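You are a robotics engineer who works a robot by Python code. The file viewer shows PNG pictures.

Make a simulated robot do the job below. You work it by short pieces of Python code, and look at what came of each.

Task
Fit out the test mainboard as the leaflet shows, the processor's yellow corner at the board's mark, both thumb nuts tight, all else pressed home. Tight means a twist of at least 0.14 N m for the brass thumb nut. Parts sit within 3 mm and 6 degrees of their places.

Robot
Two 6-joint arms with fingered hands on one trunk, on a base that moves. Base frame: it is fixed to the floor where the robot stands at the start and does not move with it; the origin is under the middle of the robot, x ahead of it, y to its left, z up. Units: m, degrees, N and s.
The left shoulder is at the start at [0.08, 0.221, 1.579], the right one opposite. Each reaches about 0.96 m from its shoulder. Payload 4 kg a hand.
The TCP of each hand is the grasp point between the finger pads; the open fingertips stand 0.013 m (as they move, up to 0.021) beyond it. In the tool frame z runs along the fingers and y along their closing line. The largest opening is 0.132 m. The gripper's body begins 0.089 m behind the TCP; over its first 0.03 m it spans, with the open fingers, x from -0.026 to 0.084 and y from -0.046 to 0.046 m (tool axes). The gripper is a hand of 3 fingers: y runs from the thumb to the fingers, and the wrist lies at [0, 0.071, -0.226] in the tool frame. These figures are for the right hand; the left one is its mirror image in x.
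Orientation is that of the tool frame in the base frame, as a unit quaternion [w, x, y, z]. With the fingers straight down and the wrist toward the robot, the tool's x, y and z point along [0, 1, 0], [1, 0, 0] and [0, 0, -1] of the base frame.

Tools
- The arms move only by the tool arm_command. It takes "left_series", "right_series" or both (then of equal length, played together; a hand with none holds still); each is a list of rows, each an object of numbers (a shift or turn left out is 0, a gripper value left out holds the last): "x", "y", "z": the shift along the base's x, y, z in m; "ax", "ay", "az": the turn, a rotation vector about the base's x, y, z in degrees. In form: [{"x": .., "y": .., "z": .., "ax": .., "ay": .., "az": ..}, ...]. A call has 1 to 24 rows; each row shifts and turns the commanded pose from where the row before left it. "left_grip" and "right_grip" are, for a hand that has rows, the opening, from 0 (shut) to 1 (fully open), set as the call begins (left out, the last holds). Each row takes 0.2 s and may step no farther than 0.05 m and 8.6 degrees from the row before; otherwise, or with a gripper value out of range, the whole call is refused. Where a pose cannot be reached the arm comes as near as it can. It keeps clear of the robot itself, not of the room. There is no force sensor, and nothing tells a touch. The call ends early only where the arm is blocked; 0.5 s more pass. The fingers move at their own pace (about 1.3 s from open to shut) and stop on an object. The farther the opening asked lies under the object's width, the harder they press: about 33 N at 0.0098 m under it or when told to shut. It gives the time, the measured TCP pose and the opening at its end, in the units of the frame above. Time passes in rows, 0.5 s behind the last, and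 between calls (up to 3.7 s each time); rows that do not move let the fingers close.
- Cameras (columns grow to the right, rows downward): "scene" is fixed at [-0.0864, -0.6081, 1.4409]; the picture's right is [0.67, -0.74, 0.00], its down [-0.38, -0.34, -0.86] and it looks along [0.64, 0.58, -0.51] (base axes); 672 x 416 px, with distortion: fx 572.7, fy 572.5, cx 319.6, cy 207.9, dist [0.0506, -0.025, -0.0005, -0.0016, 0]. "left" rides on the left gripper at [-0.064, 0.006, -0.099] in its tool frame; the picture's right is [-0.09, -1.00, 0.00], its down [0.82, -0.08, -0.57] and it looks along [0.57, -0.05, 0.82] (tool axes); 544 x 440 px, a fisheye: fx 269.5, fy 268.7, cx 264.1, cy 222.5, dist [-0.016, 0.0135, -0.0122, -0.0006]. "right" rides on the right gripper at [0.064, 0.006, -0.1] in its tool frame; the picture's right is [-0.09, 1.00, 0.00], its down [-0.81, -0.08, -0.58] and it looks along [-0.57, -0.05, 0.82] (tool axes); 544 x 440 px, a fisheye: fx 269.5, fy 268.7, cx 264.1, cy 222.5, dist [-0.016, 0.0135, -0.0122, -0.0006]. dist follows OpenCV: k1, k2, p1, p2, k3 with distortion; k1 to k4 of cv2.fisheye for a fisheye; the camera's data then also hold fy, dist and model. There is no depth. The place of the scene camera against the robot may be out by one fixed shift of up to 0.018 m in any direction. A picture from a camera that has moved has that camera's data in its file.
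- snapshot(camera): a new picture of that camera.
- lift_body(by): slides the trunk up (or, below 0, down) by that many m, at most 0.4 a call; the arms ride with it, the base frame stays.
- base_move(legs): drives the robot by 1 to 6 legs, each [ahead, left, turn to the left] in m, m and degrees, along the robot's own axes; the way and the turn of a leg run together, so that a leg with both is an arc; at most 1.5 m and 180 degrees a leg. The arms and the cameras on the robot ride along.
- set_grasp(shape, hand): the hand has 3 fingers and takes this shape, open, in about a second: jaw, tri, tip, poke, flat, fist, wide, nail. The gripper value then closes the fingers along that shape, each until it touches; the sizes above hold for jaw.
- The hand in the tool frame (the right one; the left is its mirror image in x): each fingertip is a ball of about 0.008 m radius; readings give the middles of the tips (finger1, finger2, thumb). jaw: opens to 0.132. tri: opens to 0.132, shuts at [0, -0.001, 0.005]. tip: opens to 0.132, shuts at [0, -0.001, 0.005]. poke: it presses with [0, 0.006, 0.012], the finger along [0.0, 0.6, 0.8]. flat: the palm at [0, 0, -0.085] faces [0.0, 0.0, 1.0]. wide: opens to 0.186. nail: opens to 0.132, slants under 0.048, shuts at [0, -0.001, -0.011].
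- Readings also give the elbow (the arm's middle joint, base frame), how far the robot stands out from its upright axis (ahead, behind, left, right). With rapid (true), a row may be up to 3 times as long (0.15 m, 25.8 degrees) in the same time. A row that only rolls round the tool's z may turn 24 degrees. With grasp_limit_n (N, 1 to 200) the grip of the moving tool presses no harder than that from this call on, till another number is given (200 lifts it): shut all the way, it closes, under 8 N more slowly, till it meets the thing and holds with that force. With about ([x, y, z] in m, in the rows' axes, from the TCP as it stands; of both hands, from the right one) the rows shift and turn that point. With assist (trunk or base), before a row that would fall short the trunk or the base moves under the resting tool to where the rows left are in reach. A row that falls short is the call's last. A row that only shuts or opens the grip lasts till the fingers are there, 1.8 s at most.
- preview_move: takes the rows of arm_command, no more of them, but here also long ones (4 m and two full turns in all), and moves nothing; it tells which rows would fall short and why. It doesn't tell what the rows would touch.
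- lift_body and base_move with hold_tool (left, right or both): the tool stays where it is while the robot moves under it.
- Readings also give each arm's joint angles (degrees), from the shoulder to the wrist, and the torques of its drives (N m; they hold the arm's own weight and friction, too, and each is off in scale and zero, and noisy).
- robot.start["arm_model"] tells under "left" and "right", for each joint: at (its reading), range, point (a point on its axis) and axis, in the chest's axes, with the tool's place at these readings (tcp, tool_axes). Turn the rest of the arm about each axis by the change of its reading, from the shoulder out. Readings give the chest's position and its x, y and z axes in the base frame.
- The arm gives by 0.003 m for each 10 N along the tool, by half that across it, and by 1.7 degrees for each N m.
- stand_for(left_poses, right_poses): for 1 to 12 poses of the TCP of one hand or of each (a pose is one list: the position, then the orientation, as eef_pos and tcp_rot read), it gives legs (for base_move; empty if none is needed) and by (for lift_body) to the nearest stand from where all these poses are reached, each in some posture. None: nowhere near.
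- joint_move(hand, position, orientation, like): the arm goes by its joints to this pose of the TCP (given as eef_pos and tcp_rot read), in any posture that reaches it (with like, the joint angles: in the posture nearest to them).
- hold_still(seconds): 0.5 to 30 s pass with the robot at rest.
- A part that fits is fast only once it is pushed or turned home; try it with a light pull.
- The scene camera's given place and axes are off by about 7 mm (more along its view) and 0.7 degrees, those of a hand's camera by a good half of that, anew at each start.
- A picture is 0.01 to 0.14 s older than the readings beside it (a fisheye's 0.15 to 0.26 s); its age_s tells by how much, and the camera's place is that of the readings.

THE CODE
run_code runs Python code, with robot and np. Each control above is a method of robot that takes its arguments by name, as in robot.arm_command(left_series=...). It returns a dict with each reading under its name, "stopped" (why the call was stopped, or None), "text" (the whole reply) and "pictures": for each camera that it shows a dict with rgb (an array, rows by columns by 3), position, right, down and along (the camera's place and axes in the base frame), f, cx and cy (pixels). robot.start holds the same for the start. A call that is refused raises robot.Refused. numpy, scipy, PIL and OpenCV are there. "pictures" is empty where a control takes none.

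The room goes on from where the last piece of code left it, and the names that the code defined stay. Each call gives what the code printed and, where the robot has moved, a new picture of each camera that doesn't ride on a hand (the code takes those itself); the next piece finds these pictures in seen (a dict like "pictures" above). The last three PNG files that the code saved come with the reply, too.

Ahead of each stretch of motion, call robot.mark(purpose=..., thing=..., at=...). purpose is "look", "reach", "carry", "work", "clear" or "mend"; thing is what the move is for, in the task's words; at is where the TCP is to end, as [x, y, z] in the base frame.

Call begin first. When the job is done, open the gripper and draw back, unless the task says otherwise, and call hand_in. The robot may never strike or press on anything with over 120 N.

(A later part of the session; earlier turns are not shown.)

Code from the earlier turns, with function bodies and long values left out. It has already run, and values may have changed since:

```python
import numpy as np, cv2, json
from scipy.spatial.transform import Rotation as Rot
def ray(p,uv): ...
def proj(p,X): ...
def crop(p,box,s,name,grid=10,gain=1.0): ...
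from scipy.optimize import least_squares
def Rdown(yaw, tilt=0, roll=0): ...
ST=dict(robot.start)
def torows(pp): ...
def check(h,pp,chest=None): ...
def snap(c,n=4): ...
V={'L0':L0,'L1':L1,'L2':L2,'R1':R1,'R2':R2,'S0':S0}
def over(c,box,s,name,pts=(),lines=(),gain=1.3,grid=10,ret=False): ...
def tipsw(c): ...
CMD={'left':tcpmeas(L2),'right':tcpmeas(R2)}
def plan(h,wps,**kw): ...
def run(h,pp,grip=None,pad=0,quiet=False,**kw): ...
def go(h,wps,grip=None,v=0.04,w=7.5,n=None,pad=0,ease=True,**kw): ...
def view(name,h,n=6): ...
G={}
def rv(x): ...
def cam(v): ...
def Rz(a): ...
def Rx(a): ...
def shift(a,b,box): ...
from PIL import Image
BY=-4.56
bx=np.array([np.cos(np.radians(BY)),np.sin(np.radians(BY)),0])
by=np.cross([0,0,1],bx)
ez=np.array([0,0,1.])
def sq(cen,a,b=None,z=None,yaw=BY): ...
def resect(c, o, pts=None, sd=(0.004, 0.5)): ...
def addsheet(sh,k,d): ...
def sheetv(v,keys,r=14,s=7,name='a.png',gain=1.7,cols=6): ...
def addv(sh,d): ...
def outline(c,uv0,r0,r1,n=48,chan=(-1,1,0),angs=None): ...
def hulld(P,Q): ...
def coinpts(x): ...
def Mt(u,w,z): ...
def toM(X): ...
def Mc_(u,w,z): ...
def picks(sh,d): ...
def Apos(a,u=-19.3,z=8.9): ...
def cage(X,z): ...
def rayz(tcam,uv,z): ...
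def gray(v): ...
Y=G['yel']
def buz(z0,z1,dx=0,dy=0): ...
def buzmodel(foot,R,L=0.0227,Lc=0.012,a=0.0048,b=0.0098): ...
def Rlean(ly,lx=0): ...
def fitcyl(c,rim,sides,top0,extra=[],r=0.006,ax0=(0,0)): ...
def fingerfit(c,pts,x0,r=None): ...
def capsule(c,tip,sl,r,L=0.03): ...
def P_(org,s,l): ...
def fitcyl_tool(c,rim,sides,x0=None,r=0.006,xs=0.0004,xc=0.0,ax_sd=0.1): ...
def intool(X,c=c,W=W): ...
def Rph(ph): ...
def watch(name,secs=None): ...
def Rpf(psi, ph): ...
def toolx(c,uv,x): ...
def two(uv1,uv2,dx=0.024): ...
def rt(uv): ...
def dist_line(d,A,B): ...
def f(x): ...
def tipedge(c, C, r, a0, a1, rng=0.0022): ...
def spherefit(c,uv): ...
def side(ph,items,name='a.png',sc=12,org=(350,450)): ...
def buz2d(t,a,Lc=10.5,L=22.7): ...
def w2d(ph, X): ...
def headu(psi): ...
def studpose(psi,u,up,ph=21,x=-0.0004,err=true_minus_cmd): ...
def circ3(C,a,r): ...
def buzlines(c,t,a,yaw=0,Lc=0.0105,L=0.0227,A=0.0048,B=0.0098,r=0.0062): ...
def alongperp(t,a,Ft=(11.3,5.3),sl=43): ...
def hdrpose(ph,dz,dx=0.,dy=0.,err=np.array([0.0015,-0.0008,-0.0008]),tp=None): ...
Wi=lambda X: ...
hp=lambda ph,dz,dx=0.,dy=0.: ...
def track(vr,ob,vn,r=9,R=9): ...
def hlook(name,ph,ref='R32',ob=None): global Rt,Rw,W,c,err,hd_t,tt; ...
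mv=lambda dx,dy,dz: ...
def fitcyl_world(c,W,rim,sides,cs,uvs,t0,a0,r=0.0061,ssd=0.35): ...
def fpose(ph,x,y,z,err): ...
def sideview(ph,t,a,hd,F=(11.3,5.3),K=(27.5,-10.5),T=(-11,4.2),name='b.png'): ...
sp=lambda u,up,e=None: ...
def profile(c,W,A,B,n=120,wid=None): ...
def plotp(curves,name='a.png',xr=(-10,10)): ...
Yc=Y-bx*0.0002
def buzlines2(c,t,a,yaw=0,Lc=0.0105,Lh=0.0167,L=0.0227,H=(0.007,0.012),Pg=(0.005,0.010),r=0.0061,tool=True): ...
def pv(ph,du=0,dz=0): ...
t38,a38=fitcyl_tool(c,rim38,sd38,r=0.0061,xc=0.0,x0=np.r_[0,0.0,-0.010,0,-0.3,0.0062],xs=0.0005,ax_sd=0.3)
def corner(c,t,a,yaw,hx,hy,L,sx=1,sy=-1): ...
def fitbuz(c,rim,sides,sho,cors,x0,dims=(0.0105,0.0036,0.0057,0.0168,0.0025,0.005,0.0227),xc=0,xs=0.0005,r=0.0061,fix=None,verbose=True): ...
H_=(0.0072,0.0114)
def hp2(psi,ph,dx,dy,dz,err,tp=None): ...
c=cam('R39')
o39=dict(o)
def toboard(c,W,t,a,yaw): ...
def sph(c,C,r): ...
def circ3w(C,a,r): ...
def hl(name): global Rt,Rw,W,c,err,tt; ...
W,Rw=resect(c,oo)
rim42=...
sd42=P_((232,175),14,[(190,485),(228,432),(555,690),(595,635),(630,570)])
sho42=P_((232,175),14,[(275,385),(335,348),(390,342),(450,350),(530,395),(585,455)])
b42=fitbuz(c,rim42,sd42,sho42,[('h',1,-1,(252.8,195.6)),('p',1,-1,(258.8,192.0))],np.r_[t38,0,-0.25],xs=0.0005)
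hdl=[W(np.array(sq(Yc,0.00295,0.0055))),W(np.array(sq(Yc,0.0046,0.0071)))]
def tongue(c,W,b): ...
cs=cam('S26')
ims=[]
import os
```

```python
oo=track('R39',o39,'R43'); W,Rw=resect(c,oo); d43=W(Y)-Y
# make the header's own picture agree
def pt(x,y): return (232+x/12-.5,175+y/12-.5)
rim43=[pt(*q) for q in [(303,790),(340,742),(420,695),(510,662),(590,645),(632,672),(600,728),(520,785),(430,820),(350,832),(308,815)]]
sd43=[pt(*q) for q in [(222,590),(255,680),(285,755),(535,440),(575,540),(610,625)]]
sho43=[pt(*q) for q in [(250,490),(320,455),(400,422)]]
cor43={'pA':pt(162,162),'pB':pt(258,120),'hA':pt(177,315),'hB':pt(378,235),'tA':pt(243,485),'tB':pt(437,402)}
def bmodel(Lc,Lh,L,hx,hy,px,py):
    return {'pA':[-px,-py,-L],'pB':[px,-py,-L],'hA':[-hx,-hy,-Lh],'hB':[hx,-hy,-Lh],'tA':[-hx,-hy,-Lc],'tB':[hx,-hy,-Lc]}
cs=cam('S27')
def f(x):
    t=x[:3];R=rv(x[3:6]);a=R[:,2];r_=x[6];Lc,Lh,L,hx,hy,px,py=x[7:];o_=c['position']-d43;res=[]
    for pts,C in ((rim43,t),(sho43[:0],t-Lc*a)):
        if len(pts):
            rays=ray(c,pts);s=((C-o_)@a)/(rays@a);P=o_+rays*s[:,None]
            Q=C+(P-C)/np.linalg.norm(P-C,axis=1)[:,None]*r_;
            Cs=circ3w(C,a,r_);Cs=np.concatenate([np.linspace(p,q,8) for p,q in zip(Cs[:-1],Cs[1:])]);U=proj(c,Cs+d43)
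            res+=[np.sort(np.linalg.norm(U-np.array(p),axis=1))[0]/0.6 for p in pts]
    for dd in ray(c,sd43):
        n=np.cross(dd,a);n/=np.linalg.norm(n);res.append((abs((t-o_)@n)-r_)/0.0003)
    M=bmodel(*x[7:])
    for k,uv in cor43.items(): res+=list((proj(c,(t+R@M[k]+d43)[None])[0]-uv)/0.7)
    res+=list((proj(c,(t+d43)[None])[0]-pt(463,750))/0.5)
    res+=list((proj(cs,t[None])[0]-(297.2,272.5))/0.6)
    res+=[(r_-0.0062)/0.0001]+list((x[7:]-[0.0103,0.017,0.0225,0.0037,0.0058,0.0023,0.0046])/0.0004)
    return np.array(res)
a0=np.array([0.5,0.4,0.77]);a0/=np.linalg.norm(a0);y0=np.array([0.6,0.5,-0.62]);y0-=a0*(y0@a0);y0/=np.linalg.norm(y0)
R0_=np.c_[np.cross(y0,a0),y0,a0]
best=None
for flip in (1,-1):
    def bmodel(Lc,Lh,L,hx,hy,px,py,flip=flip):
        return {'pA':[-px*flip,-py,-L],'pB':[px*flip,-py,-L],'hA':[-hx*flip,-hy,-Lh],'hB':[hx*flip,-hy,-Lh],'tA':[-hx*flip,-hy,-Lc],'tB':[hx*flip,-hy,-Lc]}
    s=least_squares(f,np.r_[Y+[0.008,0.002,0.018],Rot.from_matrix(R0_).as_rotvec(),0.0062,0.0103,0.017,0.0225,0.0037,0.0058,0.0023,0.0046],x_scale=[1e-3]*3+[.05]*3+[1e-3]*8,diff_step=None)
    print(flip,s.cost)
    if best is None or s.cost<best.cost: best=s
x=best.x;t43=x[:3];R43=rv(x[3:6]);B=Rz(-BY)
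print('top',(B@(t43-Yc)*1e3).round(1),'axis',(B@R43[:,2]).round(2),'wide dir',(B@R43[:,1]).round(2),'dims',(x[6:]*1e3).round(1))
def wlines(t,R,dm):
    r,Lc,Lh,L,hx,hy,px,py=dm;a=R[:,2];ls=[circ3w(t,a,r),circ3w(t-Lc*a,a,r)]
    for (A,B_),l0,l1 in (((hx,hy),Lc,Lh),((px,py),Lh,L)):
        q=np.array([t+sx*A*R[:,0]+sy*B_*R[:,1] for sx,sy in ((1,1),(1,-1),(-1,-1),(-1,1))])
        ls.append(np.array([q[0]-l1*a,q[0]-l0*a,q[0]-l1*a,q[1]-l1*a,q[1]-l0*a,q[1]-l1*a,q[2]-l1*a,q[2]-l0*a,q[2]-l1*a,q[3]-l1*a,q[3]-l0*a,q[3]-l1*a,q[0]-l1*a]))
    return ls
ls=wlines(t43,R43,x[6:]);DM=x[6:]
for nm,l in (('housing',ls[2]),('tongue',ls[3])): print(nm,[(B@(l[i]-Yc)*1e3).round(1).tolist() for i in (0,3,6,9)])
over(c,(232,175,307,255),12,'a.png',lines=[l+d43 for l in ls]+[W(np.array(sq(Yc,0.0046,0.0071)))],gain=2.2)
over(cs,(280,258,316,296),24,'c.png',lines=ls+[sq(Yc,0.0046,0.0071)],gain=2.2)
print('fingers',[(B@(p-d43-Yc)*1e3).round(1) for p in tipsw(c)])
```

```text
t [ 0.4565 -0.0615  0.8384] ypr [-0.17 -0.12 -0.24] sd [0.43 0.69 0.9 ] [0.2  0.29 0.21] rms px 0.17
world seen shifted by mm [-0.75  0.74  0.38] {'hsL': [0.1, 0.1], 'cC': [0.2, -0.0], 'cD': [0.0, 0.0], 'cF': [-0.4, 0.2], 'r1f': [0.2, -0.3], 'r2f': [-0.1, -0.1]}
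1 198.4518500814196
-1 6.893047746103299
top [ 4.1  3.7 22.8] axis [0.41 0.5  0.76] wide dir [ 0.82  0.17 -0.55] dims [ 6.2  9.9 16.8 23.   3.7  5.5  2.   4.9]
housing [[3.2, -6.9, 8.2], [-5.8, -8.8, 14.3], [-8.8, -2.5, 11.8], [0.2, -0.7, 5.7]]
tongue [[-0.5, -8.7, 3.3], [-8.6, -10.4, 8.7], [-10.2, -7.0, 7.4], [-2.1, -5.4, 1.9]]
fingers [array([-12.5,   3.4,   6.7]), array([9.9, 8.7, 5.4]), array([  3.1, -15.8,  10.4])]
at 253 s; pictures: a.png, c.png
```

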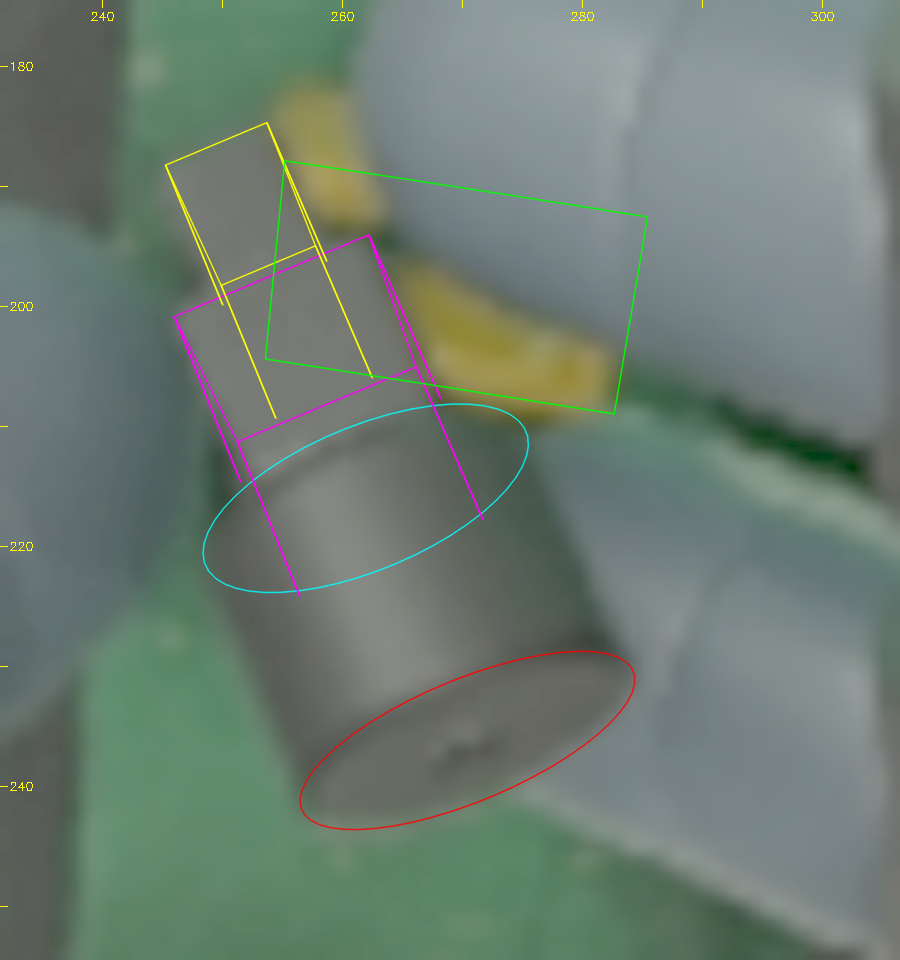

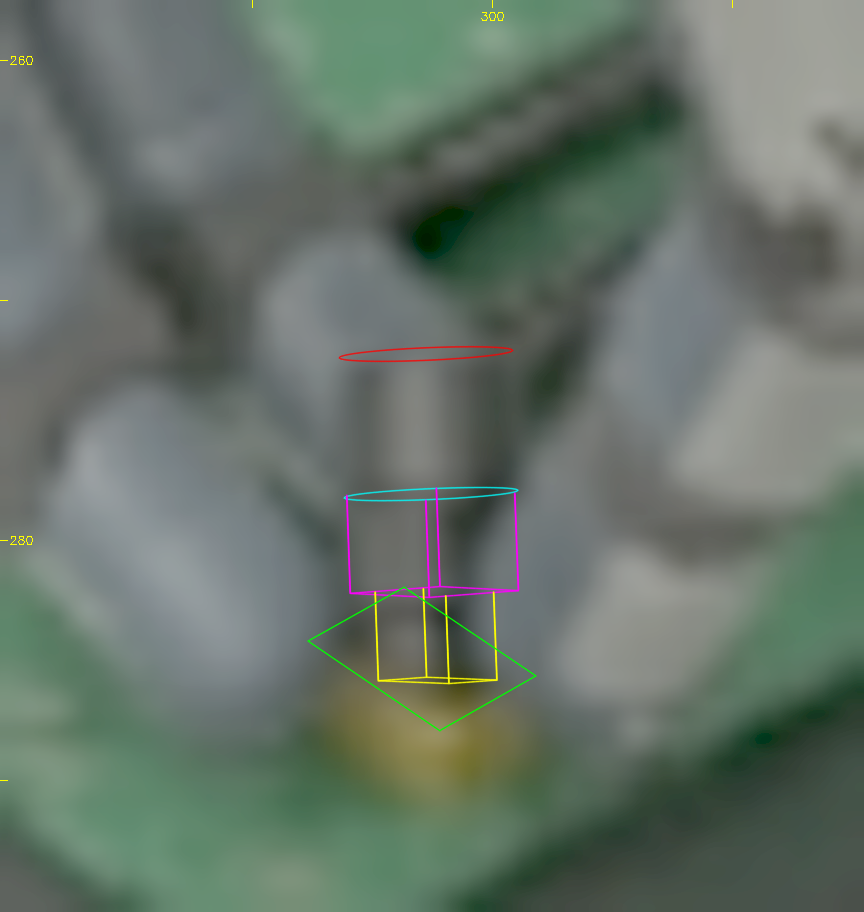

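```python
robot.mark(purpose='mend',thing='buzzer',at=mv(-1.5,-3,9)[0].tolist())
run('right',[CMD['right']]+[mv(-1.5*min(1,1.5*f),-3*min(1,1.5*f),9*f) for f in (0.12,0.26,0.42,0.6,0.8,1)],pad=3)
view('R44','right'); c=cam('R44'); V['S28']=snap('scene',8); G['dv_S28']=G['dv_S0']
print(ST['right_fingertips'])
crop(c,(225,170,305,250),11,'a.png',gain=2.2)
crop(cam('S28'),(280,258,316,296),24,'c.png',gain=2.2)
```

```text
right t254.4 at [ 0.4553 -0.0661  0.8466] err mm [ 1.7 -2.5  0.5] deg [-0.17  0.23 -0.35] w 0.0074 q [-46.9, 0.4, 0.0, 70.4, -35.9, -103.6, -48.0] tau [-1.2, 6.15, -2.48, 6.87, -0.51, -0.62, 0.33] stopped None
[[0.0115, 0.0109, 0.0048], [-0.0119, 0.0116, 0.0055], [-0.0001, -0.0113, 0.0042]]
at 254 s; pictures: scene, a.png, c.png
```

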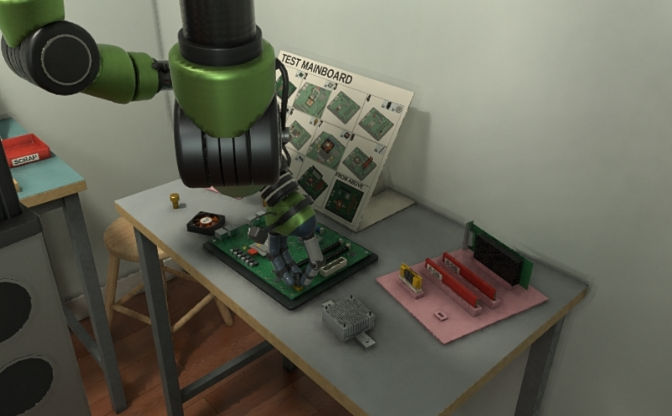

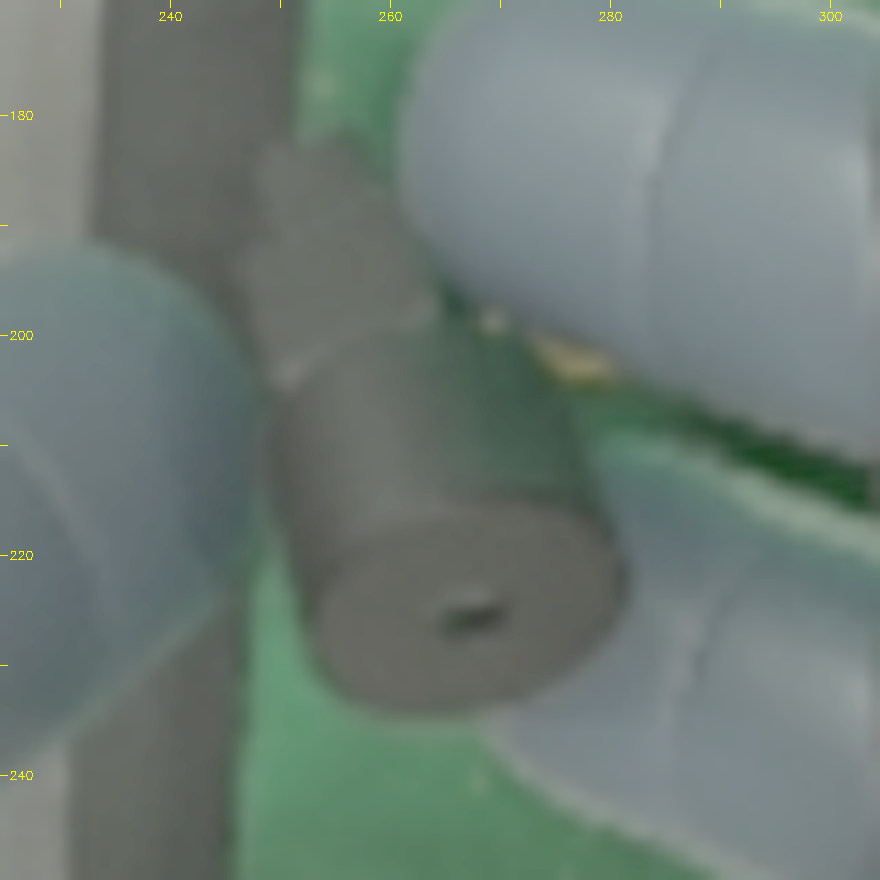

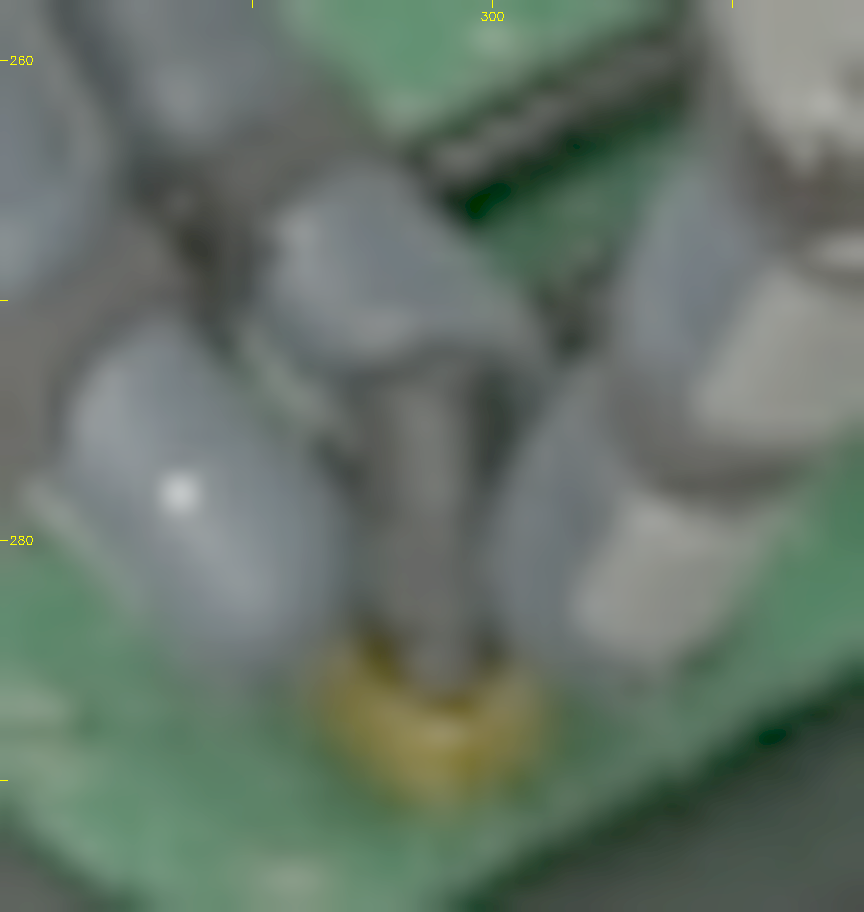

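```python
c=cam('R44')
crop(c,(0,0,544,440),2,'a.png',grid=20,gain=1.5)
crop(c,(220,160,320,260),9,'b.png',gain=2.0)
cs=cam('S28'); uv=proj(cs,np.array([Yc]))[0]; print(uv)
crop(cs,(int(uv[0])-40,int(uv[1])-50,int(uv[0])+40,int(uv[1])+20),12,'c.png',gain=1.5)
print(ST['right_fingertips'],ST['right_width'])
```

```text
[297.07435952 284.93390083]
[[0.0115, 0.0109, 0.0048], [-0.0119, 0.0116, 0.0055], [-0.0001, -0.0113, 0.0042]] 0.0074
at 254 s; pictures: a.png, b.png, c.png
```

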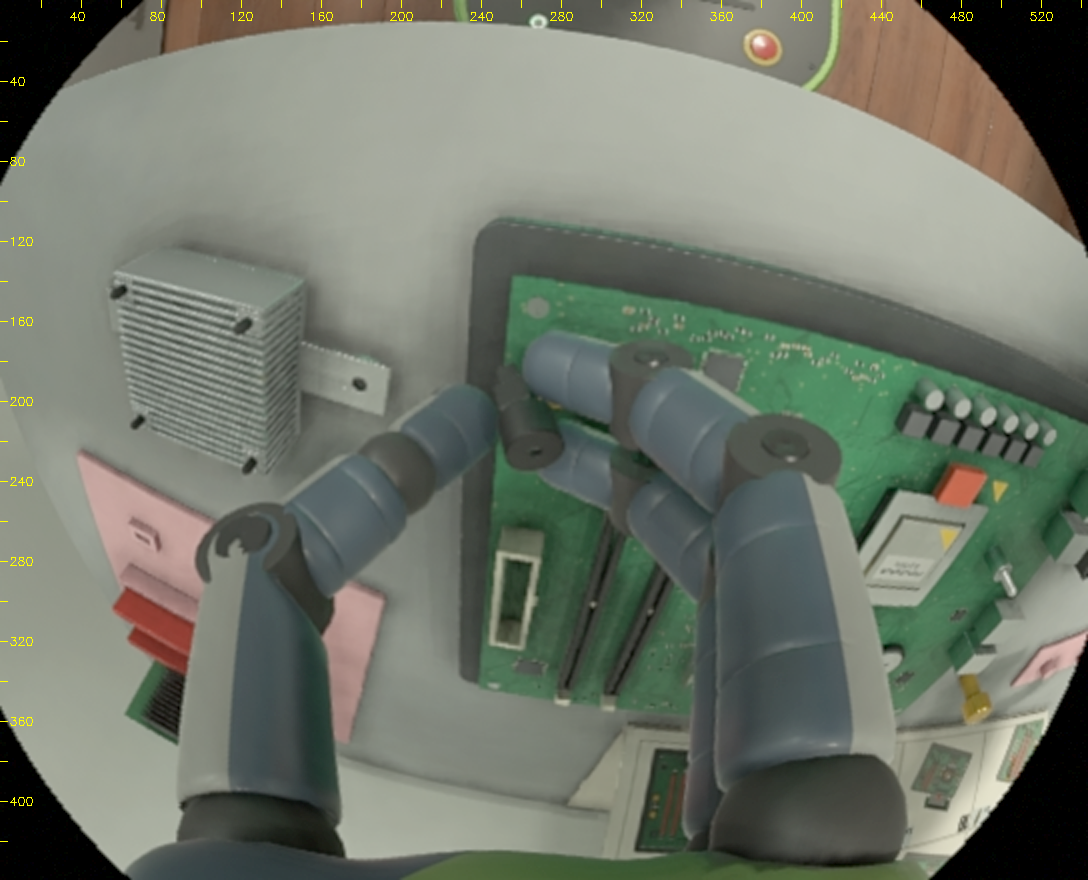

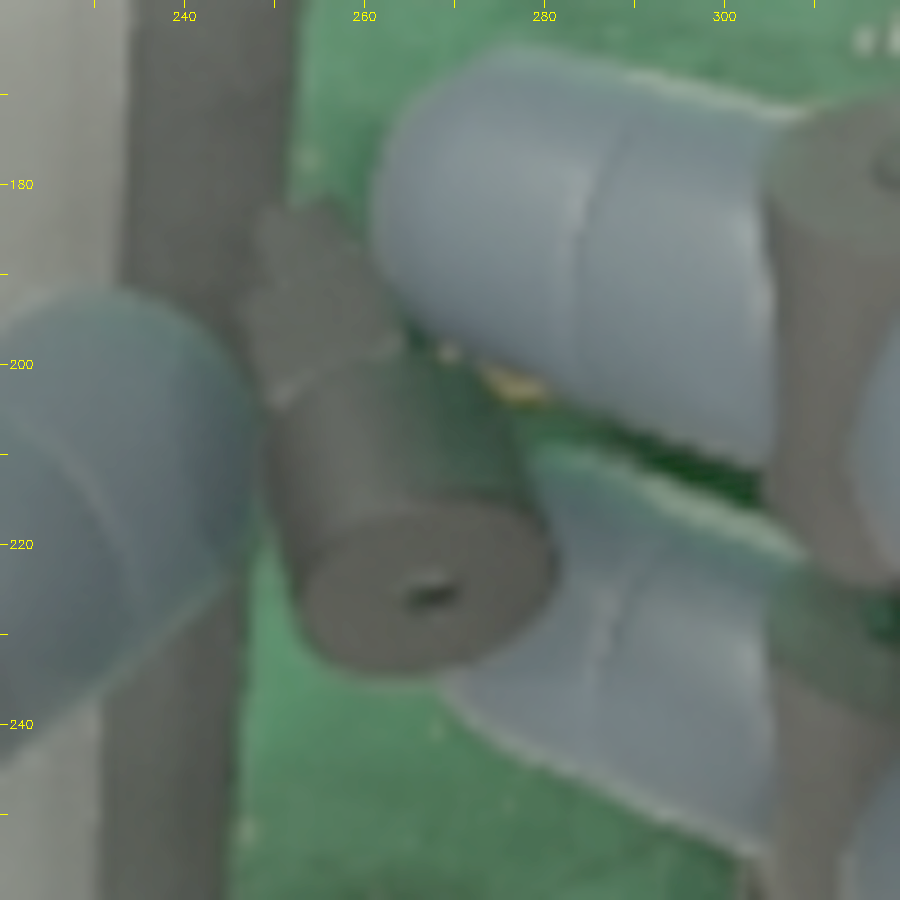

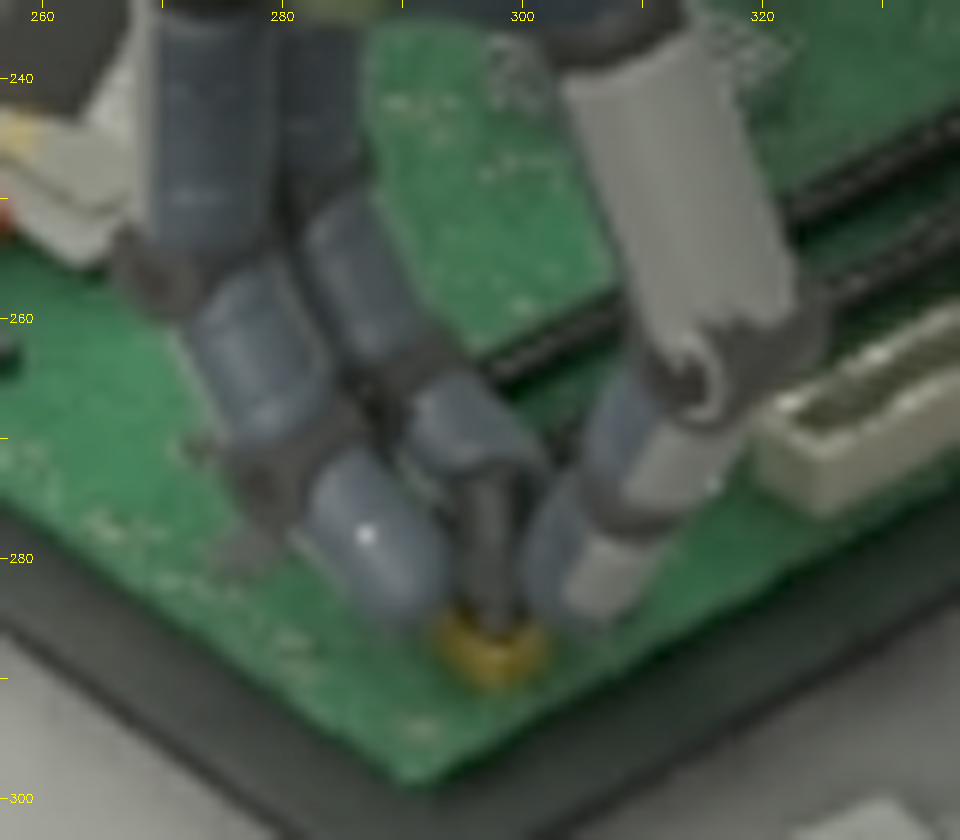

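```python
print(H_, DM if 'DM' in globals() else None)
c=cam('R44')
def pp_(L,org=(220,160),s=9): return np.array([[org[0]+(x+.5)/s-.5,org[1]+(y+.5)/s-.5] for x,y in L])
rim=pp_([(300,610),(325,660),(390,680),(480,665),(540,615),(560,565),(540,520),(470,497),(380,510),(320,560)])
sides=pp_([(268,470),(288,560),(522,440),(502,385)])
sho=pp_([(275,410),(320,375),(400,352)])
b44=fitbuz(c,rim,sides,sho,[],[0,0.004,-0.008,-0.2,0.1],xs=0.003)
crop(c,(238,172,292,242),16,'b.png',gain=2.2)
ims=[]
for yw in (60,90,120):
    ims.append(over(c,(238,172,292,242),10,'a.png',lines=buzlines2(c,b44[0],b44[1],yaw=yw,H=H_),gain=2.2))
Image.fromarray(np.hstack(ims)).save('a.png')
```

```text
(0.0072, 0.0114) [0.00616554 0.00991578 0.01682332 0.02304727 0.00367795 0.00551524 0.0019751  0.0049296 ]
top [-2.7  4.7 -5.8] shoulder [-0.6  2.9  4.4] foot [ 1.7  0.8 16.2] lean y 10.2 x -11.3 yaw 0.0+-40.0 r 6.18 corner res []
at 254 s; pictures: b.png, a.png
```

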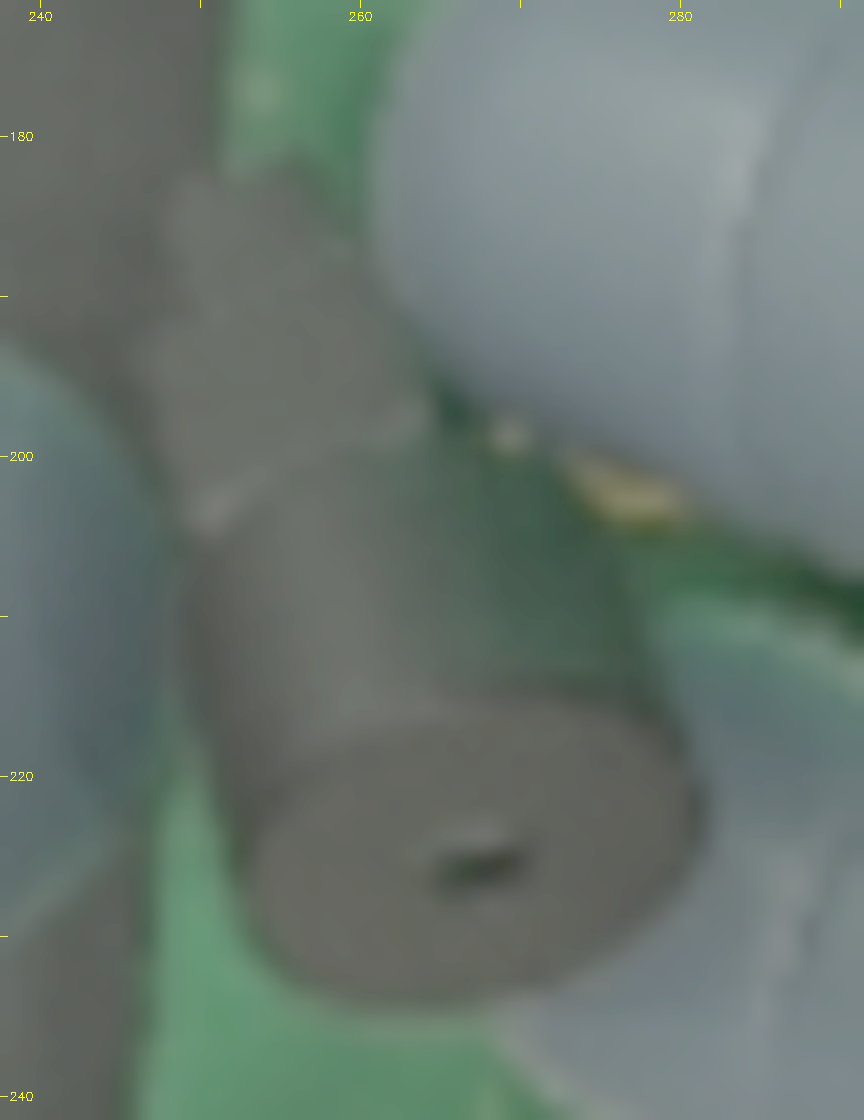

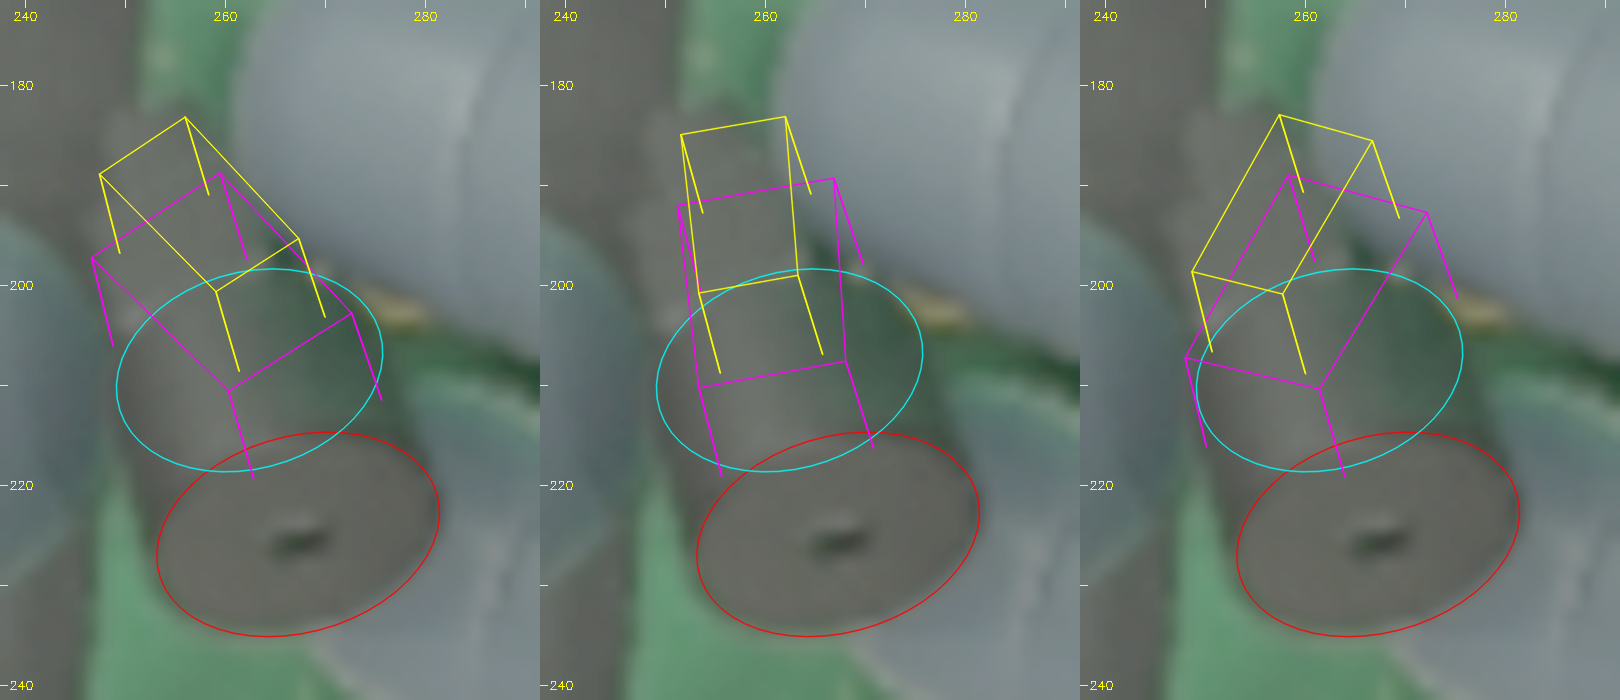

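```python
def bframe(a,yaw):
    e=np.cross(a,[1,0,0]);e/=np.linalg.norm(e)
    if e[1]<0: e=-e
    f=np.array([1,0,0])-a*a[0];f/=np.linalg.norm(f)
    g=np.radians(yaw);return f*np.cos(g)+e*np.sin(g), e*np.cos(g)-f*np.sin(g)   # thin axis, wide axis
def fitb(c,rim,sides,sho,cors,x0,yaw0,xc=0,xs=0.002,r=0.00615,Lc=0.0102,Lh=0.0168,L=0.023,hx=.0037,hy=.0056,px=.0022,py=.0049):
    tt,Rt=c['tcp'];o=Rt.T@(c['position']-tt); rr=ray(c,rim)@Rt; rs=ray(c,sides)@Rt if len(sides) else []; rh=ray(c,sho)@Rt if len(sho) else np.zeros((0,3))
    D={'u':(hx,hy,Lc),'h':(hx,hy,Lh),'p':(px,py,L)}
    def un(x):
        a=np.array([x[3],x[4],-1.]);return x[:3],a/np.linalg.norm(a)
    def f(x):
        t,a=un(x); r_=x[6];res=[]
        for rays,C in ((rr,t),(rh,t-Lc*a)):
            s=((C-o)@a)/(rays@a); P=o+rays*s[:,None]; res+=list((np.linalg.norm(P-C,axis=1)-r_)/0.00025)
        for d in rs:
            n=np.cross(d,a);n/=np.linalg.norm(n);res.append((abs((t-o)@n)-r_)/0.0004)
        for kind,sx,sy,uv in cors: res+=list((corner(c,t,a,x[5],*D[kind],sx,sy)-uv)/0.7)
        res+=[((t-Lc*a)[0]-xc)/xs,(r_-r)/0.00005,(x[5]-yaw0)/60]
        return np.array(res)
    s=least_squares(f,np.r_[x0[:5],yaw0,r],x_scale=[1e-3]*3+[.05]*2+[5,1e-3]);t,a=un(s.x);sd=np.sqrt(np.diag(np.linalg.pinv(s.jac.T@s.jac)))
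    print('top',(t*1e3).round(1),'shoulder',((t-Lc*a)*1e3).round(1),'foot',((t-L*a)*1e3).round(1),'lean y %.1f x %.1f yaw %.1f+-%.1f r %.2f'%(np.degrees(np.arctan2(a[1],-a[2])),np.degrees(np.arctan2(a[0],-a[2])),s.x[5],sd[5],s.x[6]*1e3),'sd t',(sd[:3]*1e3).round(2),'corner res',s.fun[len(s.fun)-3-2*len(cors):-3].round(1))
    return t,a,s.x[5]
def blines(c,b,tool=True,Lc=0.0102,Lh=0.0168,L=0.023,hx=.0037,hy=.0056,px=.0022,py=.0049,r=.00615):
    t,a,yaw=b;f,e=bframe(a,yaw)
    R=np.c_[f,e,a]; ls=wlines(t,R,(r,Lc,Lh,L,hx,hy,px,py))
    if not tool: return ls
    tt,Rt=c['tcp'];return [tt+(Rt@np.array(l).T).T for l in ls]
for yw in(70,):
  for sx in (1,-1):
    for sy in (1,-1): print(sx,sy,corner(c,b44[0],b44[1],yw,.0037,.0056,.0168,sx,sy).round(1))
cors=[('h',-1,-1,(245.7,193.3)),('u',-1,-1,(250.0,204.3)),('u',1,-1,(264.2,197.2)),('p',-1,-1,(247.8,183.7)),('p',1,-1,(256.3,180.8))]
b44=fitb(c,rim,sides,sho,cors,[0,0.004,-0.008,-0.2,0.1],70,xs=0.003)
over(c,(238,172,292,242),14,'a.png',lines=blines(c,b44),gain=2.2)
W,Rw=resect(c,track('R39',o39,'R44')); toboard(c,W,*b44)
```

```text
1 1 [271.5 204.2]
1 -1 [262.3 188.5]
-1 1 [257.7 210.6]
-1 -1 [247.7 195.5]
top [-1.1  4.8 -8. ] shoulder [1.3 2.9 1.8] foot [ 4.3  0.6 14. ] lean y 11.0 x -13.8 yaw 69.7+-2.2 r 6.14 sd t [0.52 0.11 0.76] corner res [ 1.4  1.2 -1.  -0.1  1.1 -0.5  0.2  1.8  0.3  0.1]
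t [ 0.4548 -0.0664  0.8474] ypr [-0.14  0.02 -0.15] sd [0.45 0.79 1.03] [0.25 0.32 0.24] rms px 0.32
world seen shifted by mm [-0.73  0.05  0.94] {'hsL': [0.1, 0.0], 'cC': [-0.1, 0.1], 'cD': [0.5, -0.1], 'cF': [-0.5, 0.8], 'r1f': [0.3, -0.7], 'r2f': [-0.2, -0.1]}
BOARD top [-0.7 -1.9 28. ] foot [ -4.7 -10.    7.2] lean x 10.6 y 21.4, twist -62.6 fingers [array([-14. ,  -0.2,  14.6]), array([ 8.8,  4.9, 13.7]), array([  1.7, -19.4,  18.3])]
at 254 s; pictures: a.png
```

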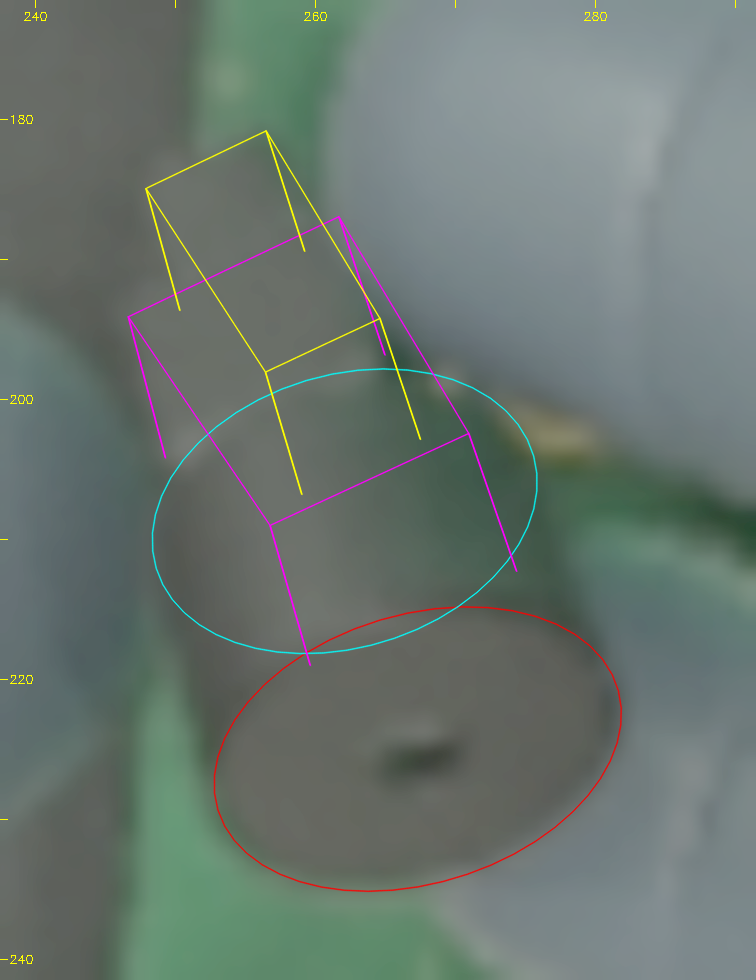

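```python
def Qup(a,frac):
    ax=np.cross(a,[0,0,-1.]);an=np.arcsin(np.linalg.norm(ax));return Rot.from_rotvec(ax/np.linalg.norm(ax)*an*frac).as_matrix()
t,a,yw=b44;ft=t-0.023*a;f_,e_=bframe(a,yw)
tc4=np.array([ft+sx*.0022*f_+sy*.0049*e_ for sx in(1,-1) for sy in (1,-1)])
tips=np.array(ST['right_fingertips'])
for fr in (0,.3,.5,.7,1):
    R=Rdown(160)@Qup(a,fr)
    print(fr,'foot corners z',((tc4@R.T)[:,2]*1e3).round(1),'ball bottoms',(((tips@R.T)[:,2]-[.0085,.0085,.010])*1e3).round(1))
R=Rdown(160)@Qup(a,0.5)
F0=Yc+bx*0.028;F0[2]=0.8183
errH=np.array([0.0026,-0.0018,0.0002])
zlow=(tc4@R.T)[:,2].min()-(R@ft)[2]
P=F0-R@ft-errH+ez*(0.006-zlow)
pp=plan('right',[(CMD['right'][0]+ez*0.003+bx*0.004,CMD['right'][1]),(P+ez*0.006,R),(P,R)],v=0.01,w=6)
print(len(pp),robot.preview_move(right_series=torows(pp))['text'],check('right',pp))
print(P,CMD['right'][0])
crop(cam('R44'),(230,230,340,350),8,'a.png',gain=1.5)
```

```text
0 foot corners z [-15.6 -12.8 -15.1 -12.4] ball bottoms [-13.3 -14.  -14.2]
0.3 foot corners z [-15.3 -13.4 -15.  -13.1] ball bottoms [-13.5 -12.5 -14.8]
0.5 foot corners z [-15.1 -13.7 -14.9 -13.5] ball bottoms [-13.6 -11.4 -15.2]
0.7 foot corners z [-14.8 -13.9 -14.7 -13.8] ball bottoms [-13.7 -10.4 -15.6]
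1 foot corners z [-14.2 -14.2 -14.2 -14.2] ball bottoms [-13.8  -8.8 -16.1]
14 every row is in reach
right fingertips at the last pose, as now bent (base frame): [[0.473, -0.066, 0.834], [0.481, -0.043, 0.836], [0.498, -0.062, 0.834]] ([11, 11, 15, 19, 23, 28, 33, 38, 43, 48, 54, 53, 53, 53], array([ -34.,  -12.,    0.,   85.,  -31.,  -51., -108.]))
[ 0.48556129 -0.05724885  0.83918498] [ 0.45360877 -0.06362288  0.84609761]
at 254 s; pictures: scene, a.png
```

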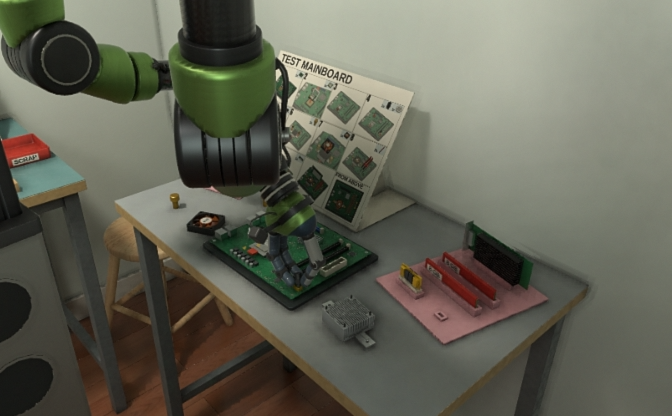

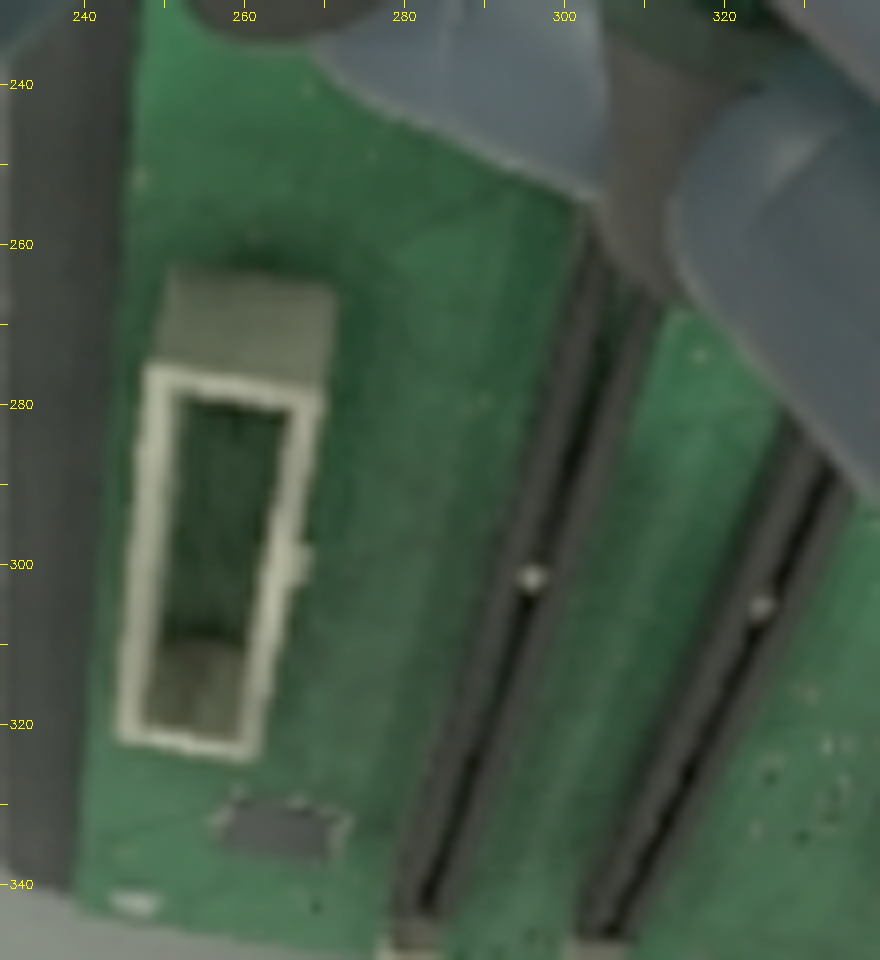

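```python
Rsd=Rdown(160)@Qup(a,0.4)
F0=Yc+bx*0.029-by*0.0025;F0[2]=0.8183
zlow=(tc4@Rsd.T)[:,2].min()-(Rsd@ft)[2]
P=F0-Rsd@ft-errH+ez*(0.005-zlow)
robot.mark(purpose='mend',thing='buzzer',at=[float(x) for x in P])
go('right',[(CMD['right'][0]+ez*0.002+bx*0.003,CMD['right'][1]),(P+ez*0.008,Rsd),(P,Rsd)],v=0.01,w=6,pad=3)
view('R45','right');c=cam('R45')
V['S29']=snap('scene',8); G['dv_S29']=G['dv_S0']
crop(c,(0,0,544,440),2,'a.png',grid=20,gain=1.5)
over(c,(228,165,302,245),12,'b.png',lines=blines(c,b44),gain=2.2)
cs=cam('S29'); uv=proj(cs,np.array([F0]))[0]
crop(cs,(int(uv[0])-40,int(uv[1])-50,int(uv[0])+40,int(uv[1])+20),12,'c.png',gain=1.5)
print(ST['right_fingertips'])
```

```text
right t257.7 at [ 0.4891 -0.0611  0.8397] err mm [ 2.9 -1.7  1.4] deg [-0.06  0.04 -0.23] w 0.0074 q [-34.9, -11.5, 0.0, 83.7, -33.9, -51.4, -106.4] tau [-0.14, 3.8, -2.44, 9.07, -0.26, 0.14, 0.41] stopped None
[[0.0115, 0.0109, 0.0048], [-0.0119, 0.0116, 0.0055], [-0.0001, -0.0113, 0.0042]]
at 258 s; pictures: scene, a.png, b.png, c.png
```

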